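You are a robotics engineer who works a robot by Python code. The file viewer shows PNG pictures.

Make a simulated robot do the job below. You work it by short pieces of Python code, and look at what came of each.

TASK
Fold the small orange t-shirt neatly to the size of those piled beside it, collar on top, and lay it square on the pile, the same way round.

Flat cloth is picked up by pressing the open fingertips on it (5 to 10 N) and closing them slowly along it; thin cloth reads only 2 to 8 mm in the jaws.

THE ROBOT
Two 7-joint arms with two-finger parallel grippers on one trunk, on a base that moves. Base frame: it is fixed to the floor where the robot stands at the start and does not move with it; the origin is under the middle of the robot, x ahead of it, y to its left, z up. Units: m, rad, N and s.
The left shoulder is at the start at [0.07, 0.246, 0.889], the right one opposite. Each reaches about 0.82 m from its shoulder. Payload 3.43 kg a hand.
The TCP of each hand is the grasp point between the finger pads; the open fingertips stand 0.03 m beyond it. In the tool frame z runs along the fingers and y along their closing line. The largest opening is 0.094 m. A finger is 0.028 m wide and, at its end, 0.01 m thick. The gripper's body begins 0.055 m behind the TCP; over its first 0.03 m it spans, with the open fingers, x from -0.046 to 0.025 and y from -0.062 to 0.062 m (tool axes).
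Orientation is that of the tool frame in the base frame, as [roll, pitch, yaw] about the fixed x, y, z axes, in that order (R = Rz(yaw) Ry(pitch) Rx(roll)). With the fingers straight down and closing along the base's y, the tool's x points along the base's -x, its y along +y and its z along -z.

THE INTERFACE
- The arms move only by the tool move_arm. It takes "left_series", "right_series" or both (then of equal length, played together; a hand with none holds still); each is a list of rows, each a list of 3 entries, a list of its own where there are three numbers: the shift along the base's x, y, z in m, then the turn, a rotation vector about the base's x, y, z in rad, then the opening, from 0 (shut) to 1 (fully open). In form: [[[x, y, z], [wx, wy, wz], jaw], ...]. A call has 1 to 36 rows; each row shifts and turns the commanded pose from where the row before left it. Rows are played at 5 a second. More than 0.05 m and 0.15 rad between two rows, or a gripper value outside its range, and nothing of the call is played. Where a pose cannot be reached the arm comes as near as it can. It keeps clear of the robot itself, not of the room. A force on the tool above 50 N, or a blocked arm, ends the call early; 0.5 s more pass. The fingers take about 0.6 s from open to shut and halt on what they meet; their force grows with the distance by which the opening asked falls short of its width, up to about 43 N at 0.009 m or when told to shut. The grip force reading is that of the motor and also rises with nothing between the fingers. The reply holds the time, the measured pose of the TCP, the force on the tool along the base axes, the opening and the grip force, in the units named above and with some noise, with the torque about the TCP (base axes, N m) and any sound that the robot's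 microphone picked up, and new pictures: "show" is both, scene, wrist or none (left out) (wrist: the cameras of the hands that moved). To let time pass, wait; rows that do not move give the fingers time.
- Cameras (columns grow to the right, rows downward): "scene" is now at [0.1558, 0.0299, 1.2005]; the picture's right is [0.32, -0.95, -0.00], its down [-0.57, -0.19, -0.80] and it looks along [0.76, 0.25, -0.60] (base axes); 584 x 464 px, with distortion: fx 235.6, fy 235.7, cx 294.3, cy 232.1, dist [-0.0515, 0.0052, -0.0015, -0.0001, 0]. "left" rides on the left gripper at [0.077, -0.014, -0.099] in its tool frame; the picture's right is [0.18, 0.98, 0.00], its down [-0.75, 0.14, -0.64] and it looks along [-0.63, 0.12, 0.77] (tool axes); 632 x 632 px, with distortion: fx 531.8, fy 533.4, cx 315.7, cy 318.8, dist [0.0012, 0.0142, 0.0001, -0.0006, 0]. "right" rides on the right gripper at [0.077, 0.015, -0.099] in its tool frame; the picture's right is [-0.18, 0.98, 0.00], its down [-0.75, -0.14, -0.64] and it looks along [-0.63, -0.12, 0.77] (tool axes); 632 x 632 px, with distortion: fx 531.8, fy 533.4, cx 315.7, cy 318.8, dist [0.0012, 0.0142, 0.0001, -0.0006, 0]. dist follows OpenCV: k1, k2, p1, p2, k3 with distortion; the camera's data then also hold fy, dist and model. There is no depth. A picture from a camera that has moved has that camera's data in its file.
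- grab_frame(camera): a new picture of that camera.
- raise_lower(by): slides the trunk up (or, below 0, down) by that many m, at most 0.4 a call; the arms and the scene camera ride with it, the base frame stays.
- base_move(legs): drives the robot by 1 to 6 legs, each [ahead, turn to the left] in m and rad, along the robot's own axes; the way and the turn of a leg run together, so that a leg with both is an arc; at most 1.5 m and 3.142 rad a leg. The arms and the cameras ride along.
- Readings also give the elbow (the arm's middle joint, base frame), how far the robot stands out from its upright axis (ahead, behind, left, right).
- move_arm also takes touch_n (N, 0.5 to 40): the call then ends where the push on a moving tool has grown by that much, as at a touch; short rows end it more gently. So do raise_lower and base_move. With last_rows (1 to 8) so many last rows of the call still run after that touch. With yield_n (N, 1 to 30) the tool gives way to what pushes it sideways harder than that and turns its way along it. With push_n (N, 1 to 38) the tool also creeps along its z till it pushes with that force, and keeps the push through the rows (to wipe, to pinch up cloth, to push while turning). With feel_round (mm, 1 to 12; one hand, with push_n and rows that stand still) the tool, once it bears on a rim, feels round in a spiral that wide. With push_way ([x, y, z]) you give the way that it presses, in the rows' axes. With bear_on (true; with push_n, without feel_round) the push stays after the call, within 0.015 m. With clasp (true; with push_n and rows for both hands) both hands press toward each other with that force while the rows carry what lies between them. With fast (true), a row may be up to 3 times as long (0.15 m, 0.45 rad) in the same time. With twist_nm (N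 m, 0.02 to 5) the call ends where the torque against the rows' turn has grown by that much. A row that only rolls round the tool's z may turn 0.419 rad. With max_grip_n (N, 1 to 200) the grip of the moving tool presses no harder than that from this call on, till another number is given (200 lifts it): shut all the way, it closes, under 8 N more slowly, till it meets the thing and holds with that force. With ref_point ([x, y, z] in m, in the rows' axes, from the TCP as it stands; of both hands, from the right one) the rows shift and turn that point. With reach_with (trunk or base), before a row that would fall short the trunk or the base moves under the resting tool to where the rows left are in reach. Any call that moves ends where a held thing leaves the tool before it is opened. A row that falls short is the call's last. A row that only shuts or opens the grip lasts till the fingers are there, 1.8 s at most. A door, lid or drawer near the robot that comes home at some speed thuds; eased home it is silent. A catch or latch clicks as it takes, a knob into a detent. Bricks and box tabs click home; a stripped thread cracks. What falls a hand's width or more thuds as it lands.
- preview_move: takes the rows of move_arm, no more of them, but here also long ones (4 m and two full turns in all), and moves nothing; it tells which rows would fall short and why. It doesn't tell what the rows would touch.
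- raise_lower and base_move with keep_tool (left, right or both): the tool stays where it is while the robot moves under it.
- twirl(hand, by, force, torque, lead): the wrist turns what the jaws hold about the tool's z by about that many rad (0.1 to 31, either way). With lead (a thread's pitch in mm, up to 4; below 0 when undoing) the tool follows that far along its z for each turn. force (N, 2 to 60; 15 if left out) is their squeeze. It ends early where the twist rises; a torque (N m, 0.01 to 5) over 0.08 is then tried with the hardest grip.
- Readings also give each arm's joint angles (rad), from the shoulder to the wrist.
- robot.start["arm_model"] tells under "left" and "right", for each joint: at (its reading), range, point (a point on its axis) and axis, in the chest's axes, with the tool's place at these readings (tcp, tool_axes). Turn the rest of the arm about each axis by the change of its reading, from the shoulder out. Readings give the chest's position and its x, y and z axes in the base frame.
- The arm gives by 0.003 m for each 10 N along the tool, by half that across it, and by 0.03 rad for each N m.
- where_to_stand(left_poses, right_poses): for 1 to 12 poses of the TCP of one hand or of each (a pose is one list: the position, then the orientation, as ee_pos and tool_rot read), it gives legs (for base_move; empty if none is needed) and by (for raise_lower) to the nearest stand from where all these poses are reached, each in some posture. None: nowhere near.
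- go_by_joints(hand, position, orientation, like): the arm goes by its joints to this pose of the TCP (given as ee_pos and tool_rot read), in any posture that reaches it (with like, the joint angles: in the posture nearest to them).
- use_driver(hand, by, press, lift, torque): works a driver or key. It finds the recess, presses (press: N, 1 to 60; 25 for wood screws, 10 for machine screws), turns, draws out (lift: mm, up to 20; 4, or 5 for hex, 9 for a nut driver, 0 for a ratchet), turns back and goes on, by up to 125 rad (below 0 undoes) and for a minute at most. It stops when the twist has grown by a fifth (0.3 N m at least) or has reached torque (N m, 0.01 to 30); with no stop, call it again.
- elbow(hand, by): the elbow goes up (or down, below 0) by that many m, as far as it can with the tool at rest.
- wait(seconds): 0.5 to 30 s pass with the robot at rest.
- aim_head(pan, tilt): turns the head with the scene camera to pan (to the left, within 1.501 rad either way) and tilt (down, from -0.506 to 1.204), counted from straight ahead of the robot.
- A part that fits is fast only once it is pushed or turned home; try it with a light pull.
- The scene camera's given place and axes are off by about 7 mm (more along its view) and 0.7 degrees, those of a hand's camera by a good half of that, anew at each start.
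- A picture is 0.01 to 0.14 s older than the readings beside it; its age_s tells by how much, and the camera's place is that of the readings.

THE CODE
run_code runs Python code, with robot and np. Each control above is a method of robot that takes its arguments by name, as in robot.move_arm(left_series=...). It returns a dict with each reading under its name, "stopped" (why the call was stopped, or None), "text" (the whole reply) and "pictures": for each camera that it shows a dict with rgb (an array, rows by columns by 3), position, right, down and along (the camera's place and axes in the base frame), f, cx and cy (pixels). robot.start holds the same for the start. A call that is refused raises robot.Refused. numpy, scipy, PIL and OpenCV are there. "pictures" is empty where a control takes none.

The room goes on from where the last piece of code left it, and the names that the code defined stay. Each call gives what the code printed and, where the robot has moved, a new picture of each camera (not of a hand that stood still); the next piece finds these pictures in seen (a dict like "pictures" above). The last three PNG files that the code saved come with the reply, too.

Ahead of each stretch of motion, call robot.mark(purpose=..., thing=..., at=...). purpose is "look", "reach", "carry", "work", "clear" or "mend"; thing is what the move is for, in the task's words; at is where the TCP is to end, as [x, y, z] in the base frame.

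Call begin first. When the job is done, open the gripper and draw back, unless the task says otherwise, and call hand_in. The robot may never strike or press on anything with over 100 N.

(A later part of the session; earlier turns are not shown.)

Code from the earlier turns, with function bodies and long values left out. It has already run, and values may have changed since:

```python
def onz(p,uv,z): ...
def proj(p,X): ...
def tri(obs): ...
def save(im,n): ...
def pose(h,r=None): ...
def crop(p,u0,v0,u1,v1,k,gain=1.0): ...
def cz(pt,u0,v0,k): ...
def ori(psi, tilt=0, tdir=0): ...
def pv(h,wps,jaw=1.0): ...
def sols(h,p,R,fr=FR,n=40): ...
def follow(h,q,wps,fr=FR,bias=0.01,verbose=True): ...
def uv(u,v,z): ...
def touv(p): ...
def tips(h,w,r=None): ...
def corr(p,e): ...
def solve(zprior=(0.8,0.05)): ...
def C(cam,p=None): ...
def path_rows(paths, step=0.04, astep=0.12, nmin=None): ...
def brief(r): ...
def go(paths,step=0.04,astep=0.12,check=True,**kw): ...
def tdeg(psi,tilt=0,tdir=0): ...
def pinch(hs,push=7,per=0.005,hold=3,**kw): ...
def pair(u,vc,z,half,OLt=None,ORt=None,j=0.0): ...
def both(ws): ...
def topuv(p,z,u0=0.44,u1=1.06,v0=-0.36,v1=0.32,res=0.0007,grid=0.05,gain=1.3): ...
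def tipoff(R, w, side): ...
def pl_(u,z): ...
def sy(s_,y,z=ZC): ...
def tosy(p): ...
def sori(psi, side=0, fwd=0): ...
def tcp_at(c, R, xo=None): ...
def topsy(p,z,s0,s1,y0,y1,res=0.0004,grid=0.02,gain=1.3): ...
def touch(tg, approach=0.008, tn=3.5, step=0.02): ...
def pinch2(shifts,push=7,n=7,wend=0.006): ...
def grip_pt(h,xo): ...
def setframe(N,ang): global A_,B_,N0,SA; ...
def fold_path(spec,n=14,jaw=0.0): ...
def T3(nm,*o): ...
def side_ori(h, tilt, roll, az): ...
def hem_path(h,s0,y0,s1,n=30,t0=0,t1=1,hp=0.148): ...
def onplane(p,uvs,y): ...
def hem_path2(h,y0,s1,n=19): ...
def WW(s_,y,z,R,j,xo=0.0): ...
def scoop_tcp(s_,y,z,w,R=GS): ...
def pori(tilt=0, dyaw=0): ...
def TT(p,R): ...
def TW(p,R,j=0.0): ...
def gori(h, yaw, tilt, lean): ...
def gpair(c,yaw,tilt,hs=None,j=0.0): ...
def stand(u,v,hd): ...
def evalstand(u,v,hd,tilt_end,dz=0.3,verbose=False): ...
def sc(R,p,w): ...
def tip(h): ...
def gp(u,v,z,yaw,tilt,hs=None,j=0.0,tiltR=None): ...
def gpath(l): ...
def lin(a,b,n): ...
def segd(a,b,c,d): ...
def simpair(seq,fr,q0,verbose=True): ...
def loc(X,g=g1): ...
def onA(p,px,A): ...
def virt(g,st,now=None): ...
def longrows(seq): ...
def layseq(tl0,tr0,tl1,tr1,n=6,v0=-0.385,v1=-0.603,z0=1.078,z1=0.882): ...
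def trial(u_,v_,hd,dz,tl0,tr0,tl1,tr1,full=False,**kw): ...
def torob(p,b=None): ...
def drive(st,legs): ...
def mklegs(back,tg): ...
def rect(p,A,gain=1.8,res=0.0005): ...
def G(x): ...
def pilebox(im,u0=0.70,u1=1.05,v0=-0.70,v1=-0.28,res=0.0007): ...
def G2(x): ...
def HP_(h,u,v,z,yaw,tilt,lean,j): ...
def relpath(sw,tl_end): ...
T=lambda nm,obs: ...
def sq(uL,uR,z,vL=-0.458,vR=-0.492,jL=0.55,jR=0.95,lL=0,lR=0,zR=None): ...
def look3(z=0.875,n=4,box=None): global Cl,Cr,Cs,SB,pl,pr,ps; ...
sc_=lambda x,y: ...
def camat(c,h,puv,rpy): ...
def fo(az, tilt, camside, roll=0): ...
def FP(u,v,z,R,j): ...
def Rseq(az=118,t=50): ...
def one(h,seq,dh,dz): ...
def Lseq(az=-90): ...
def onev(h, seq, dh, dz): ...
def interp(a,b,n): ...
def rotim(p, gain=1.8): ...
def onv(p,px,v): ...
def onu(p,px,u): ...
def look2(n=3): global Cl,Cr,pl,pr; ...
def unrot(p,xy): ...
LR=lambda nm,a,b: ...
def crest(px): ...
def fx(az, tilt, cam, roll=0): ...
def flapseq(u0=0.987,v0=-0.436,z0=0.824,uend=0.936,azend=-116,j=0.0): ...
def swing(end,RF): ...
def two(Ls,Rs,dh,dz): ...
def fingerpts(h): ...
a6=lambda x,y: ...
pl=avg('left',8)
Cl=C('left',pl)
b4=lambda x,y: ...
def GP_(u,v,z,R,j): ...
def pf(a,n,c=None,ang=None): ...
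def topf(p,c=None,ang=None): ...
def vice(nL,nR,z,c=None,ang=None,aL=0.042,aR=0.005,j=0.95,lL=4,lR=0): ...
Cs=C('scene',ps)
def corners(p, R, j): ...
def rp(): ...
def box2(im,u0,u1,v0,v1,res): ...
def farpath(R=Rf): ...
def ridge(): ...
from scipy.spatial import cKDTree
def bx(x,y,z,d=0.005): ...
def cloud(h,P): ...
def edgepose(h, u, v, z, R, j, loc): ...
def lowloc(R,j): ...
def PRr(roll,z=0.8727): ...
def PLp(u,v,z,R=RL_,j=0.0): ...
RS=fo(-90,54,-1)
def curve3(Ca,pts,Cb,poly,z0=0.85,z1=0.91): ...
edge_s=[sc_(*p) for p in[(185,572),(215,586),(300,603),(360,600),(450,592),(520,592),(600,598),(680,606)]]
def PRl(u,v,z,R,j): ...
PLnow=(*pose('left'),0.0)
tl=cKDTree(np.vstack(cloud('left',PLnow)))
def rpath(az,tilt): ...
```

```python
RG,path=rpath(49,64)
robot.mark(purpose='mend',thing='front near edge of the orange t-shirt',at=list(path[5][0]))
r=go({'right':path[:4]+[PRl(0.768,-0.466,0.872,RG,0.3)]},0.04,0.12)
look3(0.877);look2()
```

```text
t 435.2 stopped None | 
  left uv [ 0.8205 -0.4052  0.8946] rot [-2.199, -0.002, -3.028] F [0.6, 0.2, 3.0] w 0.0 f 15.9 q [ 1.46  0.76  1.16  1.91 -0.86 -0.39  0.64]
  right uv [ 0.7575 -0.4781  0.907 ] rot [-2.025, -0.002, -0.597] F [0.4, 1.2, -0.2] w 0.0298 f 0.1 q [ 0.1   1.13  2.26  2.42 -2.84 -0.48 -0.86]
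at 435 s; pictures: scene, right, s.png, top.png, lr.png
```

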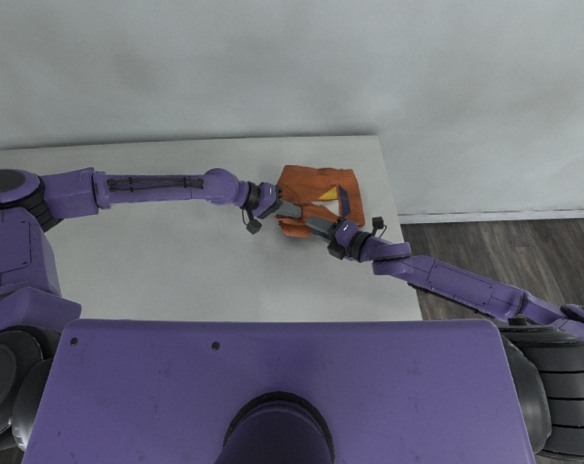

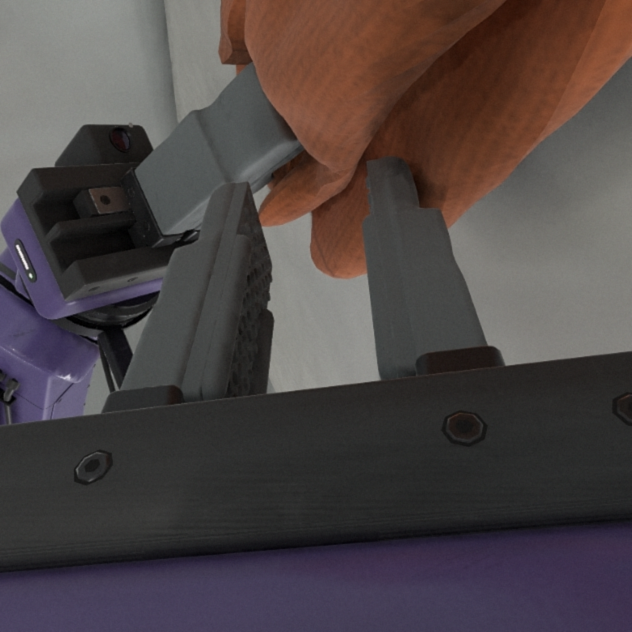

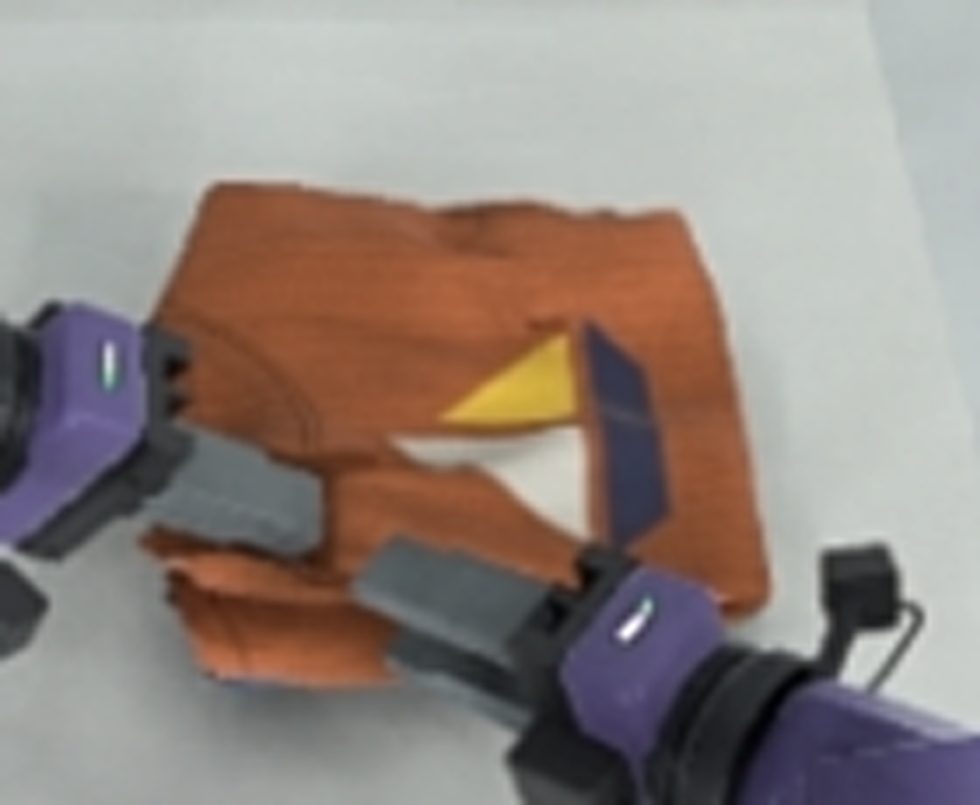

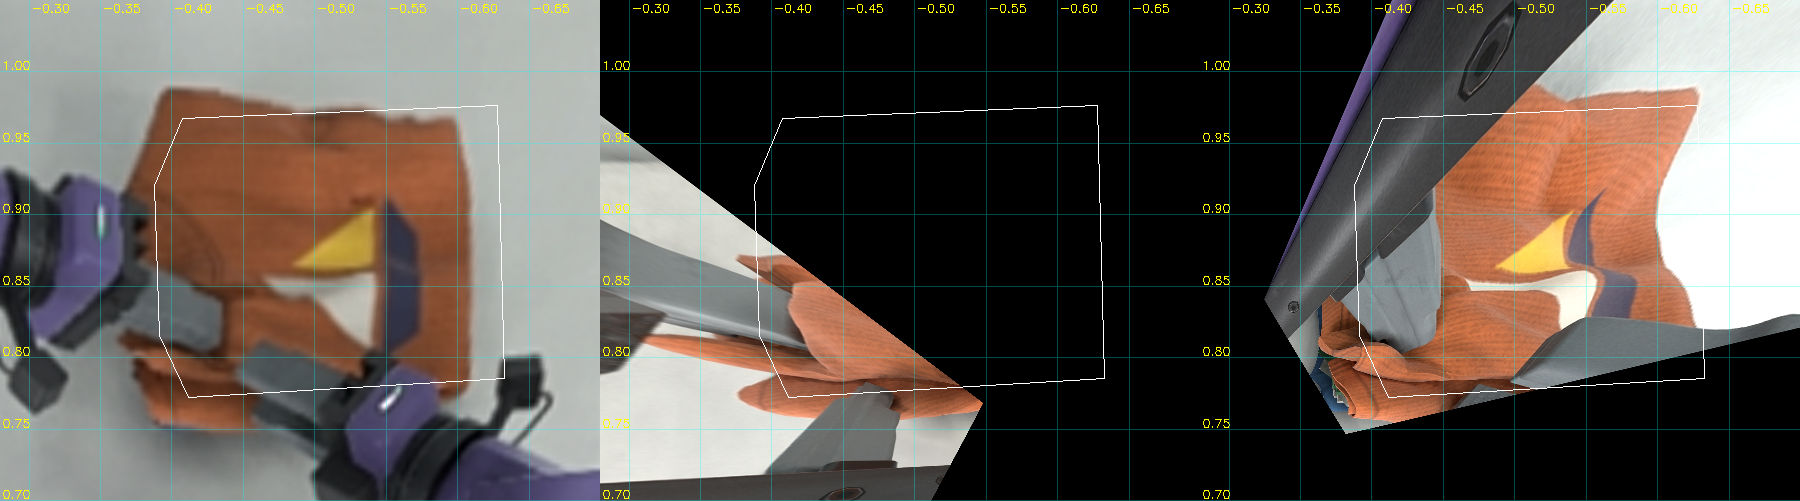

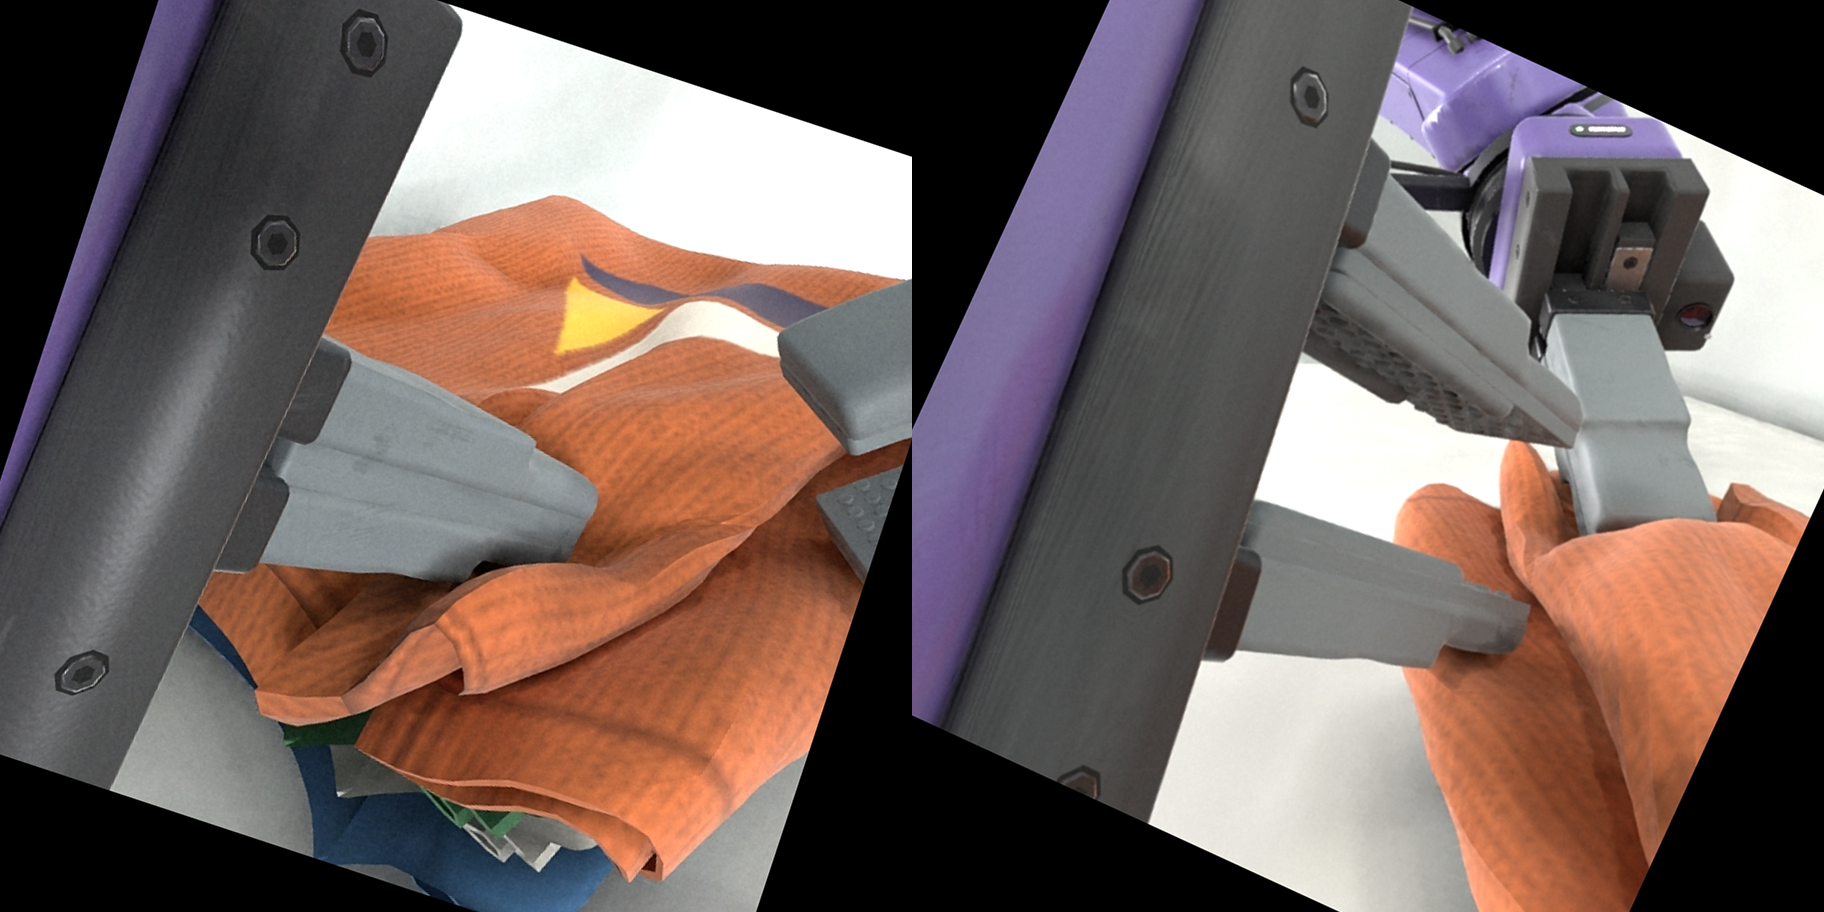

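```python
r=go({'right':[PRl(0.770,-0.467,0.860,RG,0.3)]},0.004,0.1,touch_n=3)
p,R=pose('right');cpt=touv(p+R.apply(lowloc(R,0.3)));print(cpt)
zc=max(cpt[2],0.862)
r=go({'right':[PRl(0.786,-0.466,zc,RG,0.3)]},0.004,0.1)
look3(0.877);look2()
```

```text
t 436.7 stopped stopped in row 4 (right hand): the force on the tool changed by as much as was asked; the commanded pose now lies on the row's line, as far along as the tool got | 
  left uv [ 0.8206 -0.4051  0.8951] rot [-2.199, 0.0, -3.028] F [0.4, 0.1, 2.2] w 0.0 f 16.3 q [ 1.47  0.76  1.16  1.91 -0.86 -0.39  0.64]
  right uv [ 0.7583 -0.4789  0.9008] rot [-2.021, -0.002, -0.595] F [-0.1, 2.0, 1.8] w 0.0294 f 0.2 q [ 0.09  1.12  2.26  2.4  -2.86 -0.46 -0.86]
[ 0.7691 -0.4665  0.866 ]
t 438.2 stopped None | 
  left uv [ 0.8202 -0.4052  0.8952] rot [-2.199, 0.0, -3.028] F [1.2, 0.0, 2.3] w 0.0 f 15.5 q [ 1.47  0.76  1.15  1.91 -0.86 -0.39  0.64]
  right uv [ 0.7742 -0.4788  0.9014] rot [-2.021, 0.002, -0.602] F [-2.9, 0.9, 2.3] w 0.0294 f 0.1 q [ 0.16  1.1   2.22  2.36 -2.8  -0.46 -0.88]
at 438 s; pictures: scene, right, s.png, top.png, lr.png
```

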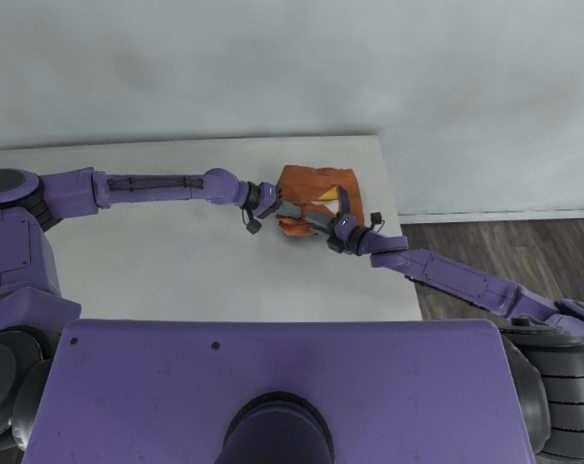

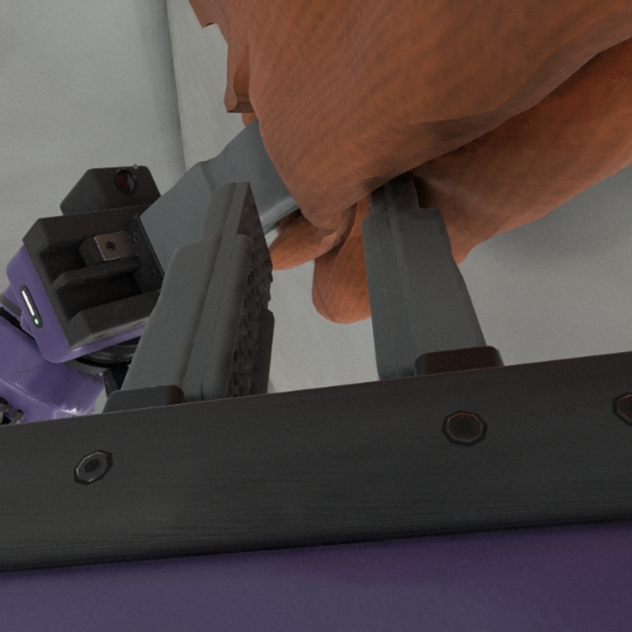

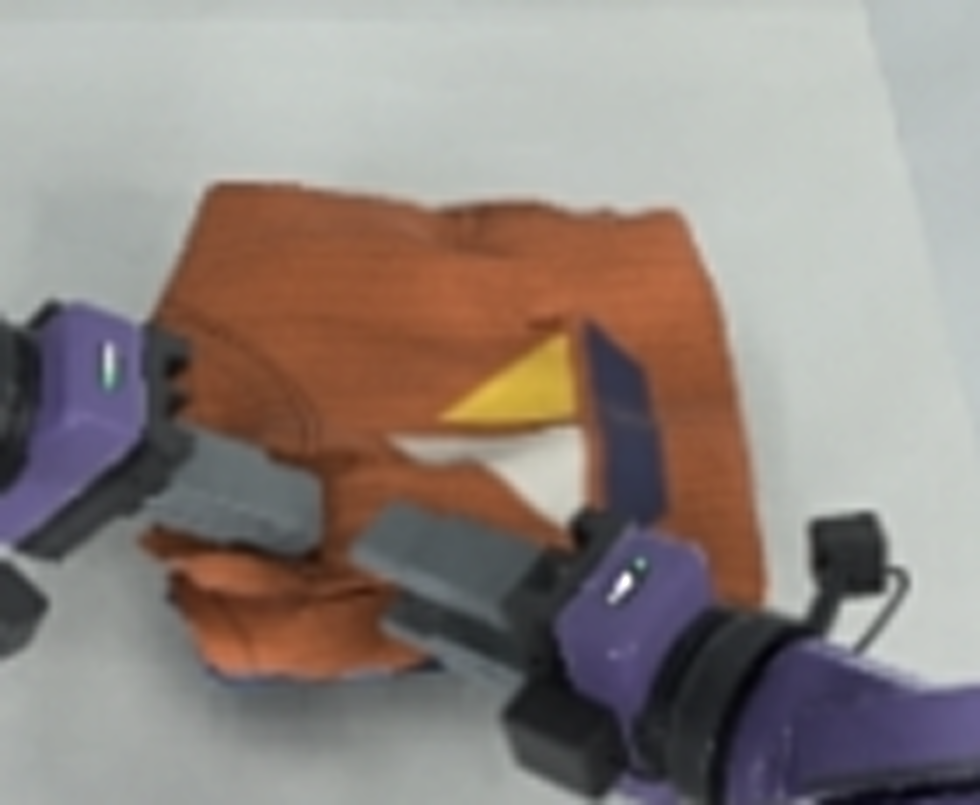

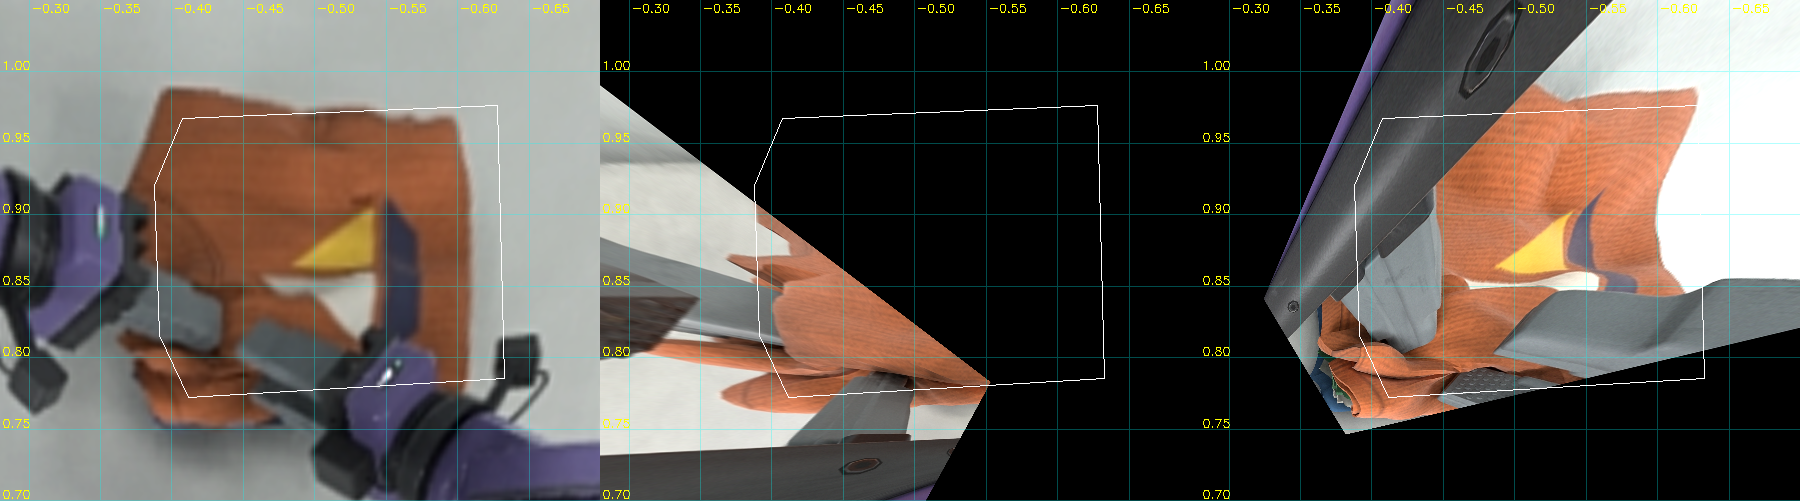

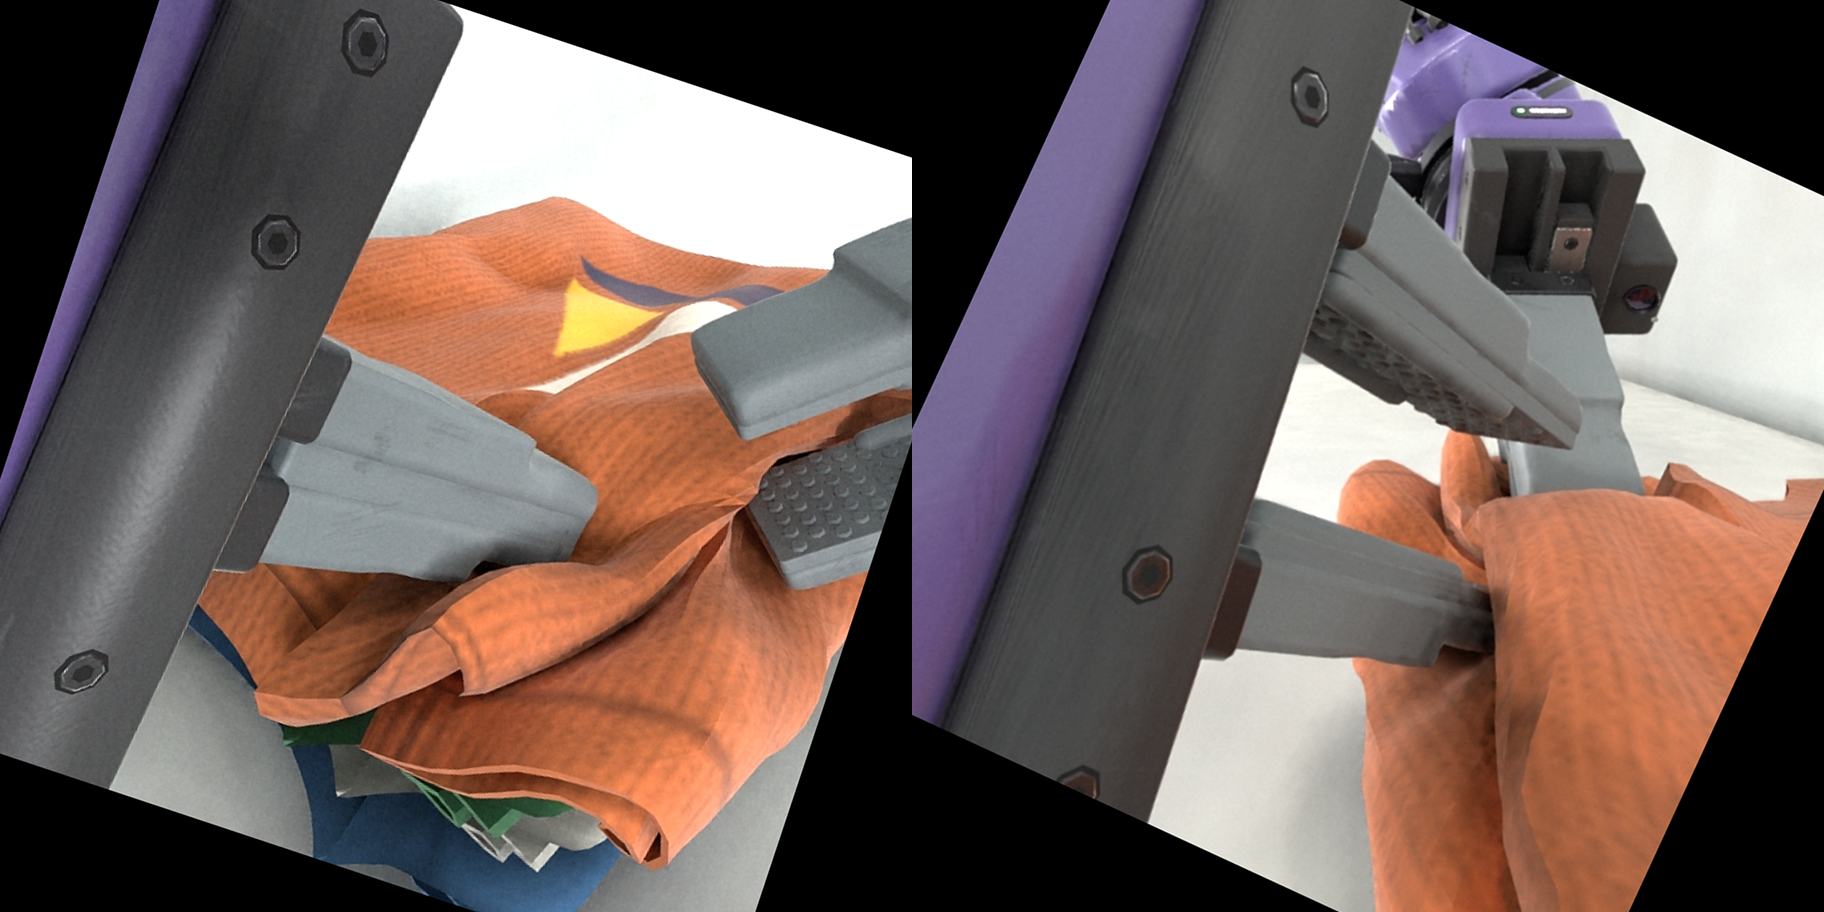

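```python
Lp=[PLp(0.819,-0.4235,0.873,RS),PLp(0.813,-0.423,0.878,RS),PLp(0.808,-0.421,0.886,RS),PLp(0.802,-0.415,0.90,RS),PLp(0.795,-0.405,0.912,RS),PLp(0.788,-0.395,0.918,RS),PLp(0.785,-0.39,0.92,RS)]
Rq=[PRl(0.786,-0.466,zc,RG,0.3)]*3+[PRl(0.790,-0.466,zc,RG,0.3),PRl(0.794,-0.466,zc,RG,0.3),PRl(0.798,-0.466,zc,RG,0.3),PRl(0.801,-0.466,zc,RG,0.3)]
r=go({'left':Lp,'right':Rq},0.03,0.12)
look3(0.877);look2()
```

```text
t 440.7 stopped None | 
  left uv [ 0.7848 -0.3716  0.9454] rot [-2.201, 0.0, -3.028] F [1.7, 0.5, 0.7] w 0.0 f 15.6 q [ 1.68  0.93  1.04  2.15 -0.88 -0.4   0.74]
  right uv [ 0.7905 -0.4775  0.9012] rot [-2.033, 0.005, -0.599] F [-2.9, 1.8, 3.4] w 0.0286 f 0.1 q [ 0.26  1.09  2.17  2.32 -2.7  -0.47 -0.93]
at 441 s; pictures: scene, right, left, s.png, top.png, lr.png
```

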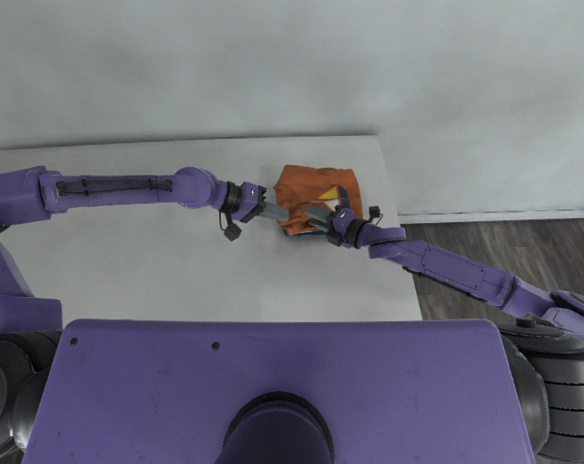

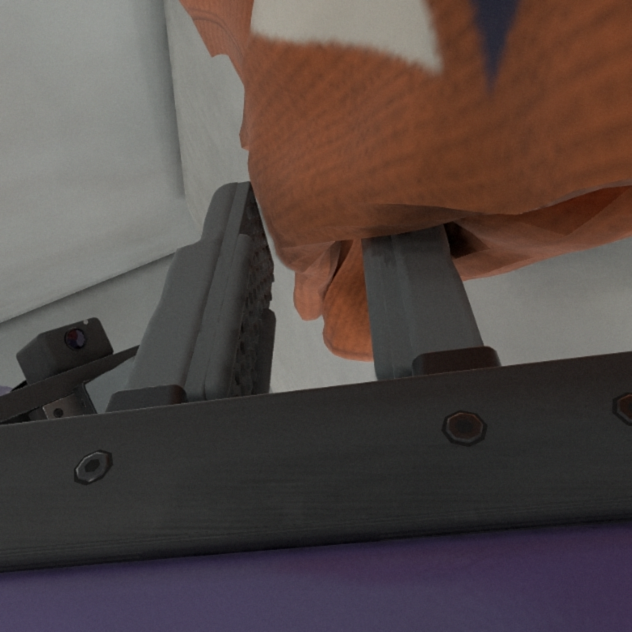

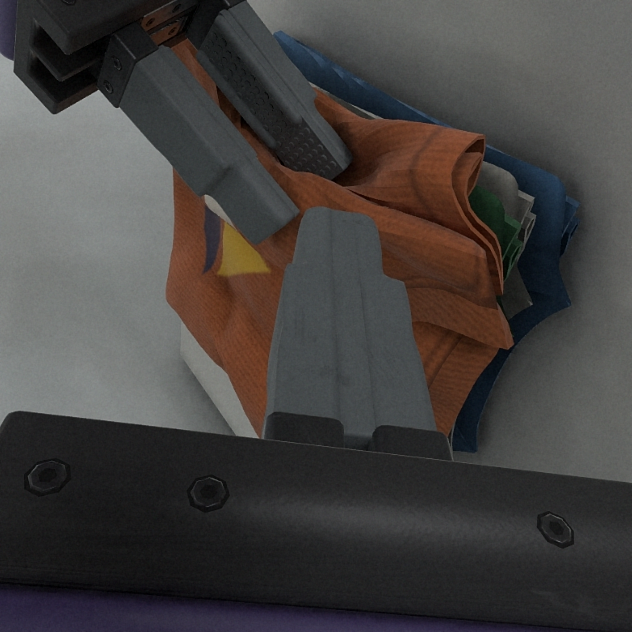

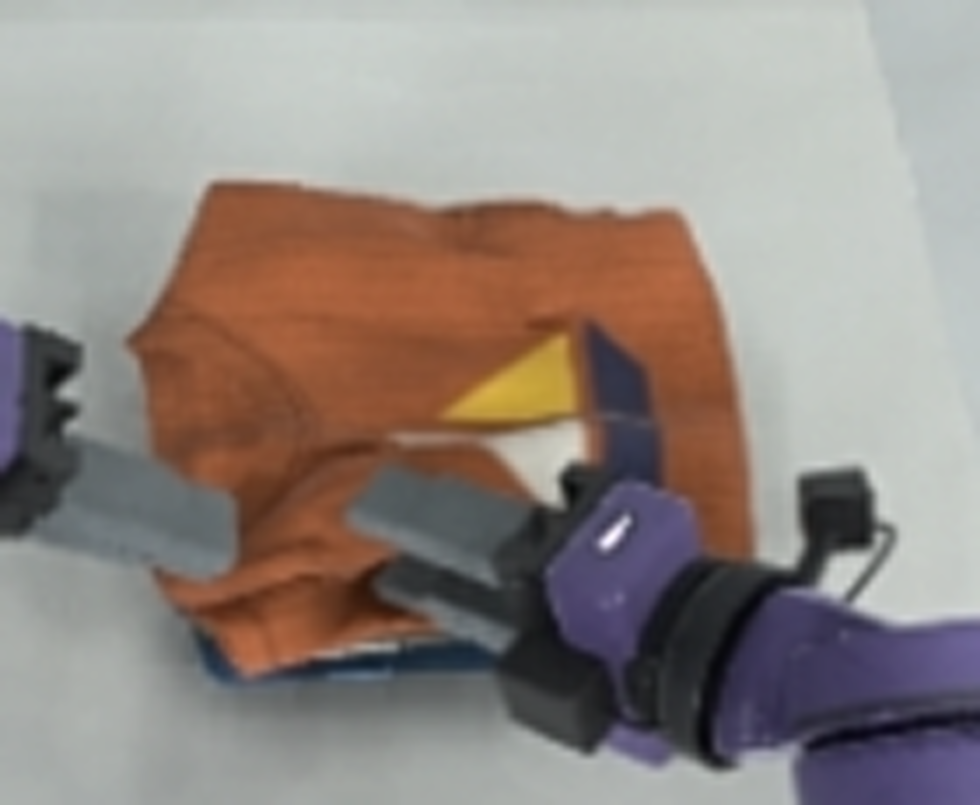

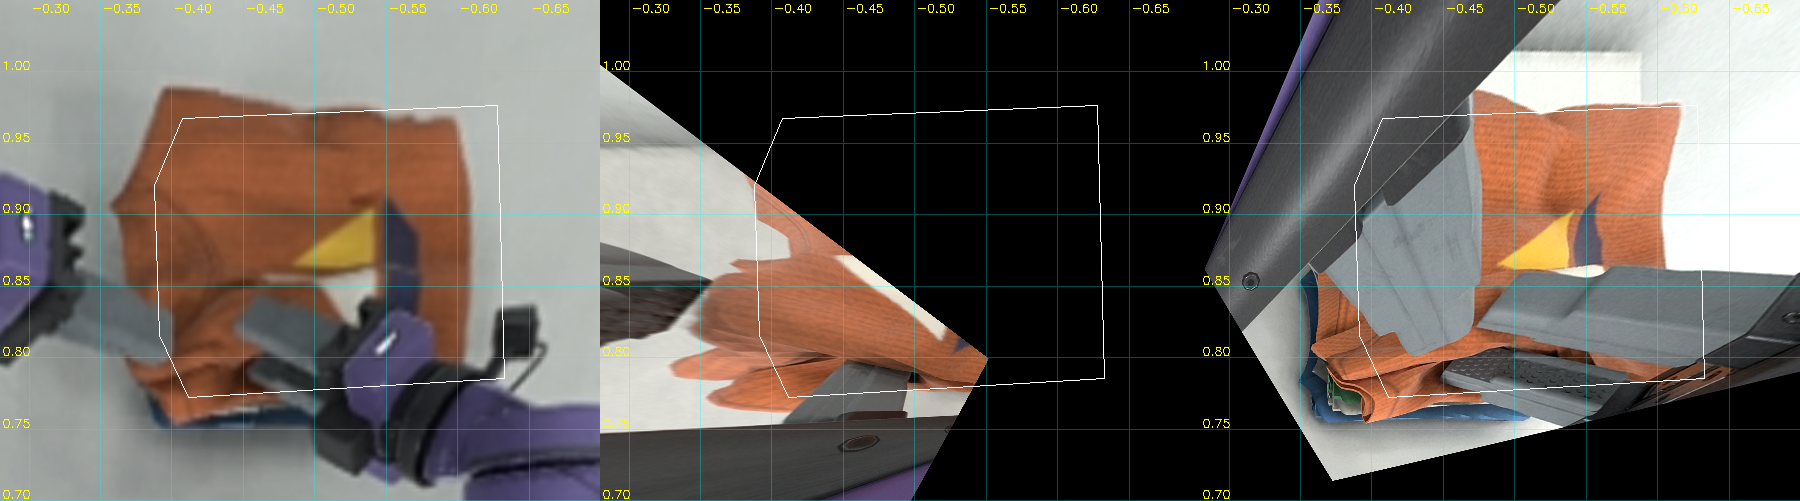

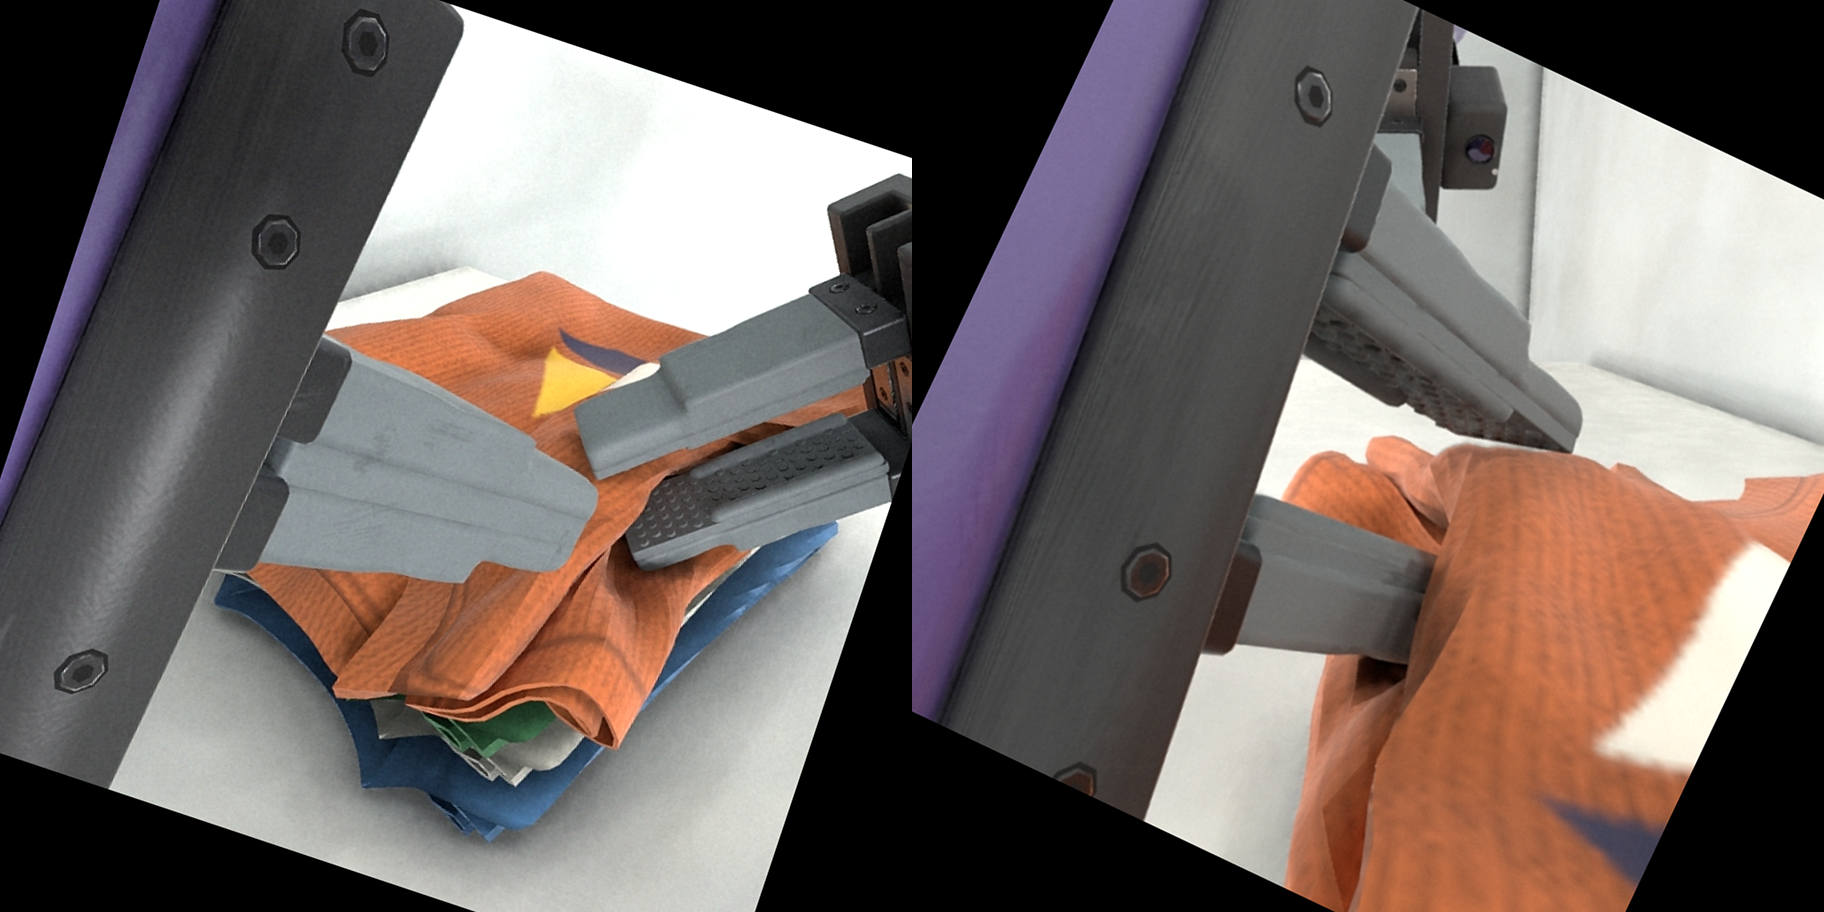

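```python
robot.mark(purpose='mend',thing='hem flap of the orange t-shirt',at=list(PLp(0.80,-0.414,0.866,RS)[0]))
r=go({'left':[PLp(0.766,-0.405,0.905,RS),PLp(0.762,-0.412,0.890,RS)]},0.02,0.12)
r=go({'left':[PLp(0.769,-0.414,0.876,RS),PLp(0.773,-0.414,0.868,RS),PLp(0.775,-0.414,0.861,RS)]},0.005,0.1,touch_n=3)
p,R=pose('left');cpt=touv(p+R.apply(lowloc(R,0)));print(cpt);zl=max(cpt[2],0.862)
look3(0.877);look2()
```

```text
t 442.0 stopped None | 
  left uv [ 0.7615 -0.3934  0.9164] rot [-2.201, 0.002, -3.021] F [1.5, 0.4, 0.9] w 0.0 f 16.0 q [ 1.7   0.81  0.91  2.16 -1.04 -0.19  0.8 ]
  right uv [ 0.7906 -0.4775  0.9013] rot [-2.033, 0.005, -0.599] F [-2.8, 1.6, 3.5] w 0.0286 f 0.0 q [ 0.27  1.09  2.17  2.32 -2.7  -0.47 -0.93]
t 444.2 stopped stopped in row 8 (left hand): the force on the tool changed by as much as was asked; the commanded pose now lies on the row's line, as far along as the tool got | 
  left uv [ 0.774  -0.3958  0.892 ] rot [-2.19, 0.002, -3.021] F [1.2, 1.0, 3.3] w 0.0 f 15.3 q [ 1.52  0.82  1.04  2.08 -1.06 -0.25  0.76]
  right uv [ 0.7909 -0.4774  0.9007] rot [-2.033, 0.005, -0.597] F [-0.8, 0.9, 0.1] w 0.0256 f 0.0 q [ 0.26  1.08  2.17  2.32 -2.7  -0.47 -0.93]
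[ 0.7741 -0.4144  0.8664]
at 444 s; pictures: scene, right, left, s.png, top.png, lr.png
```

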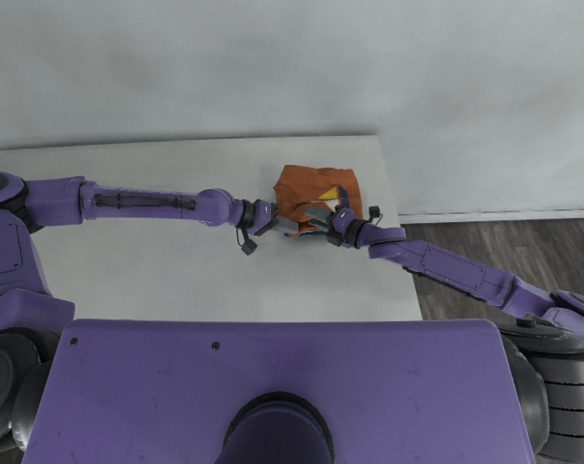

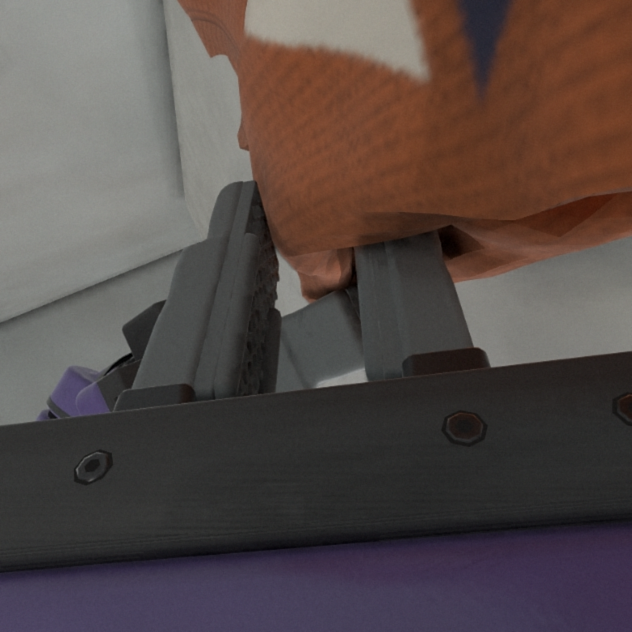

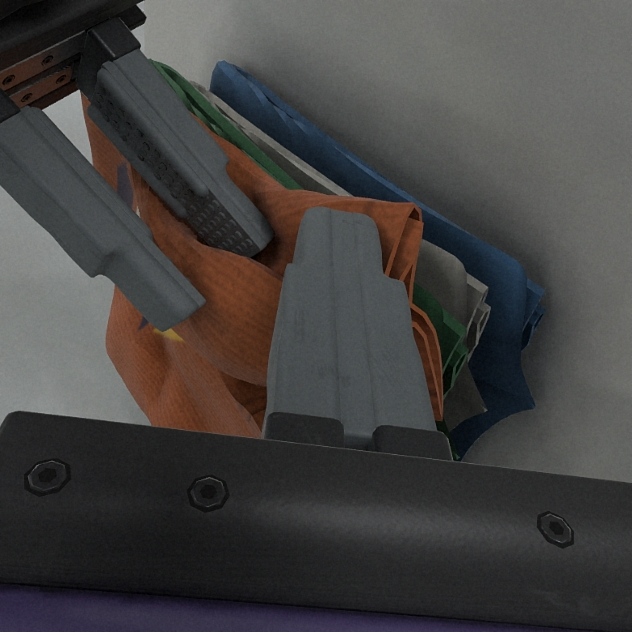

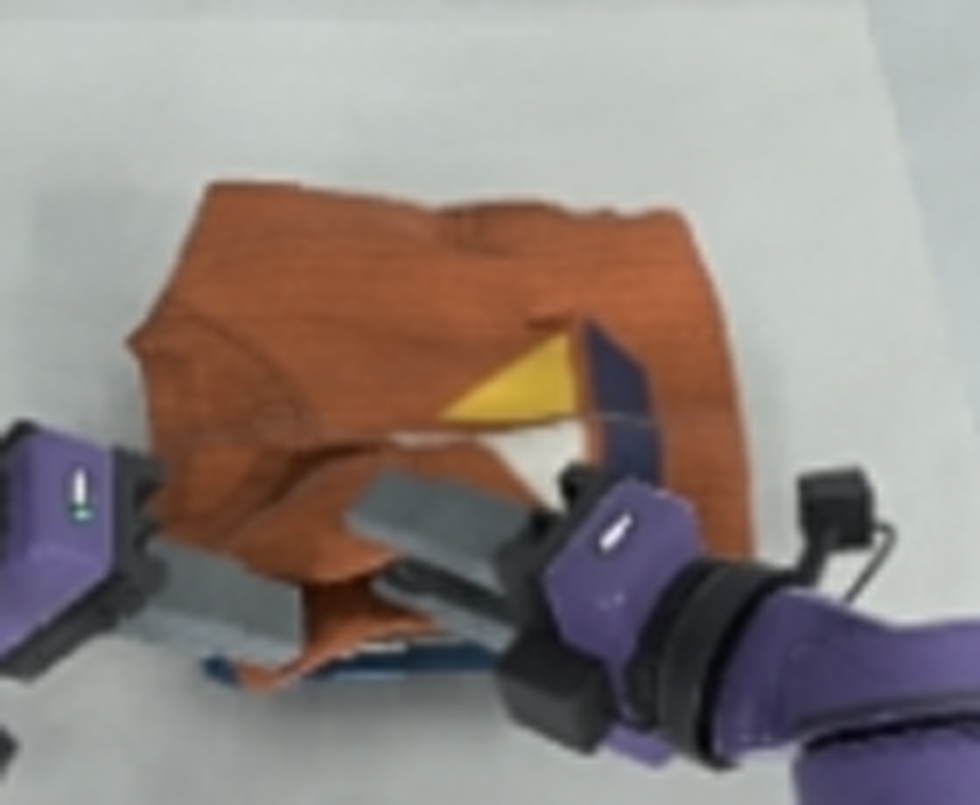

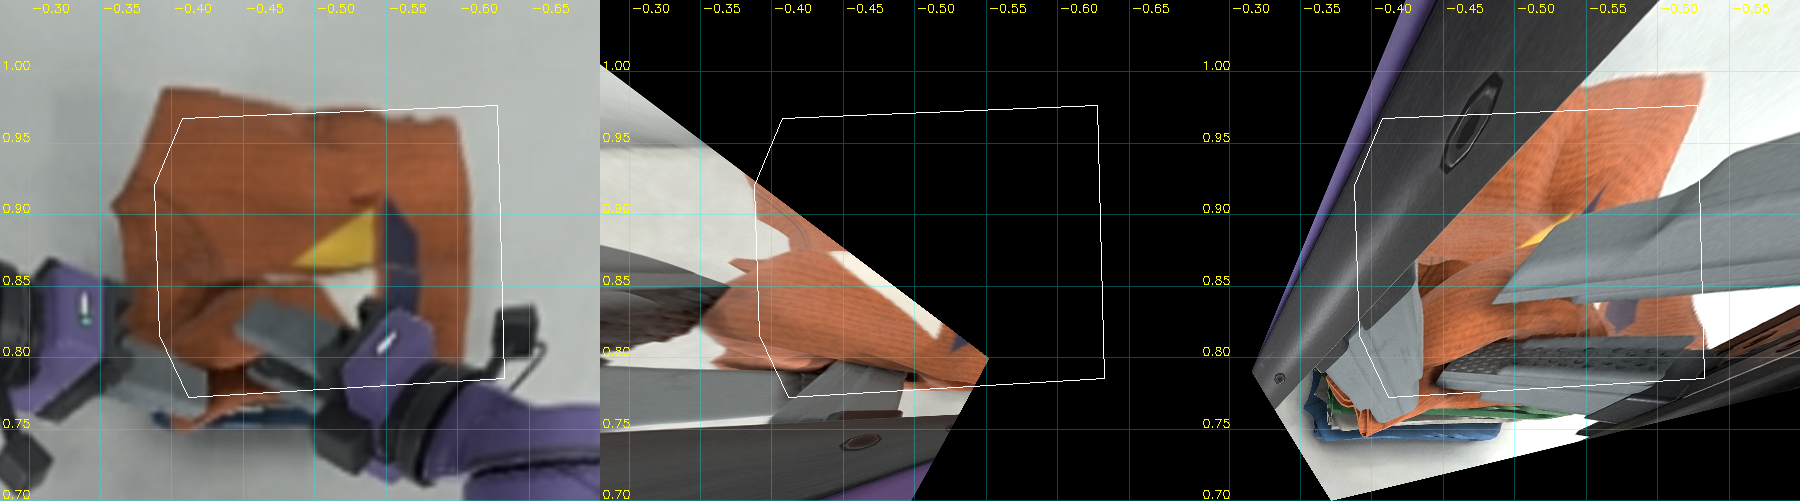

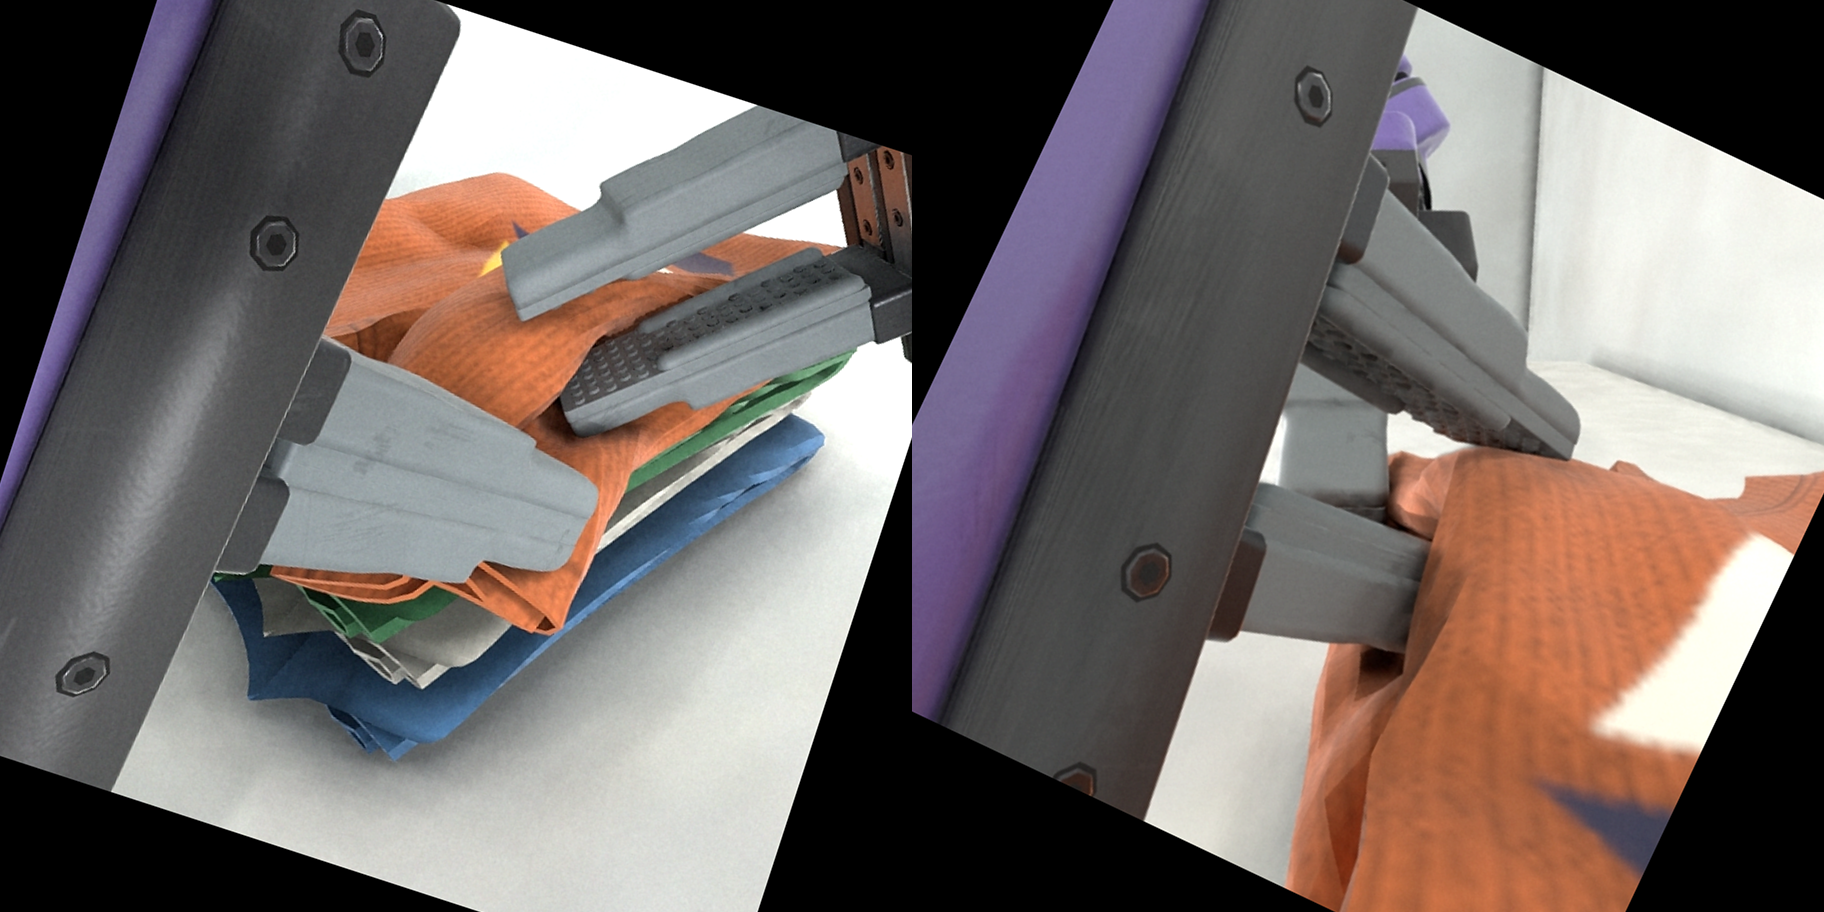

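```python
r=go({'left':[PLp(0.804,-0.416,zl-0.0004,RS)]},0.004,0.1)
look3(0.877);look2()
```

```text
t 446.4 stopped None | 
  left uv [ 0.8027 -0.3976  0.8924] rot [-2.203, -0.009, -3.028] F [-1.4, 0.4, 3.5] w 0.0 f 15.5 q [ 1.47  0.8   1.14  1.97 -0.93 -0.37  0.69]
  right uv [ 0.7904 -0.4774  0.9015] rot [-2.03, 0.004, -0.599] F [1.0, 1.7, 1.2] w 0.0283 f 0.1 q [ 0.26  1.08  2.17  2.32 -2.71 -0.47 -0.93]
at 446 s; pictures: scene, left, s.png, top.png, lr.png
```

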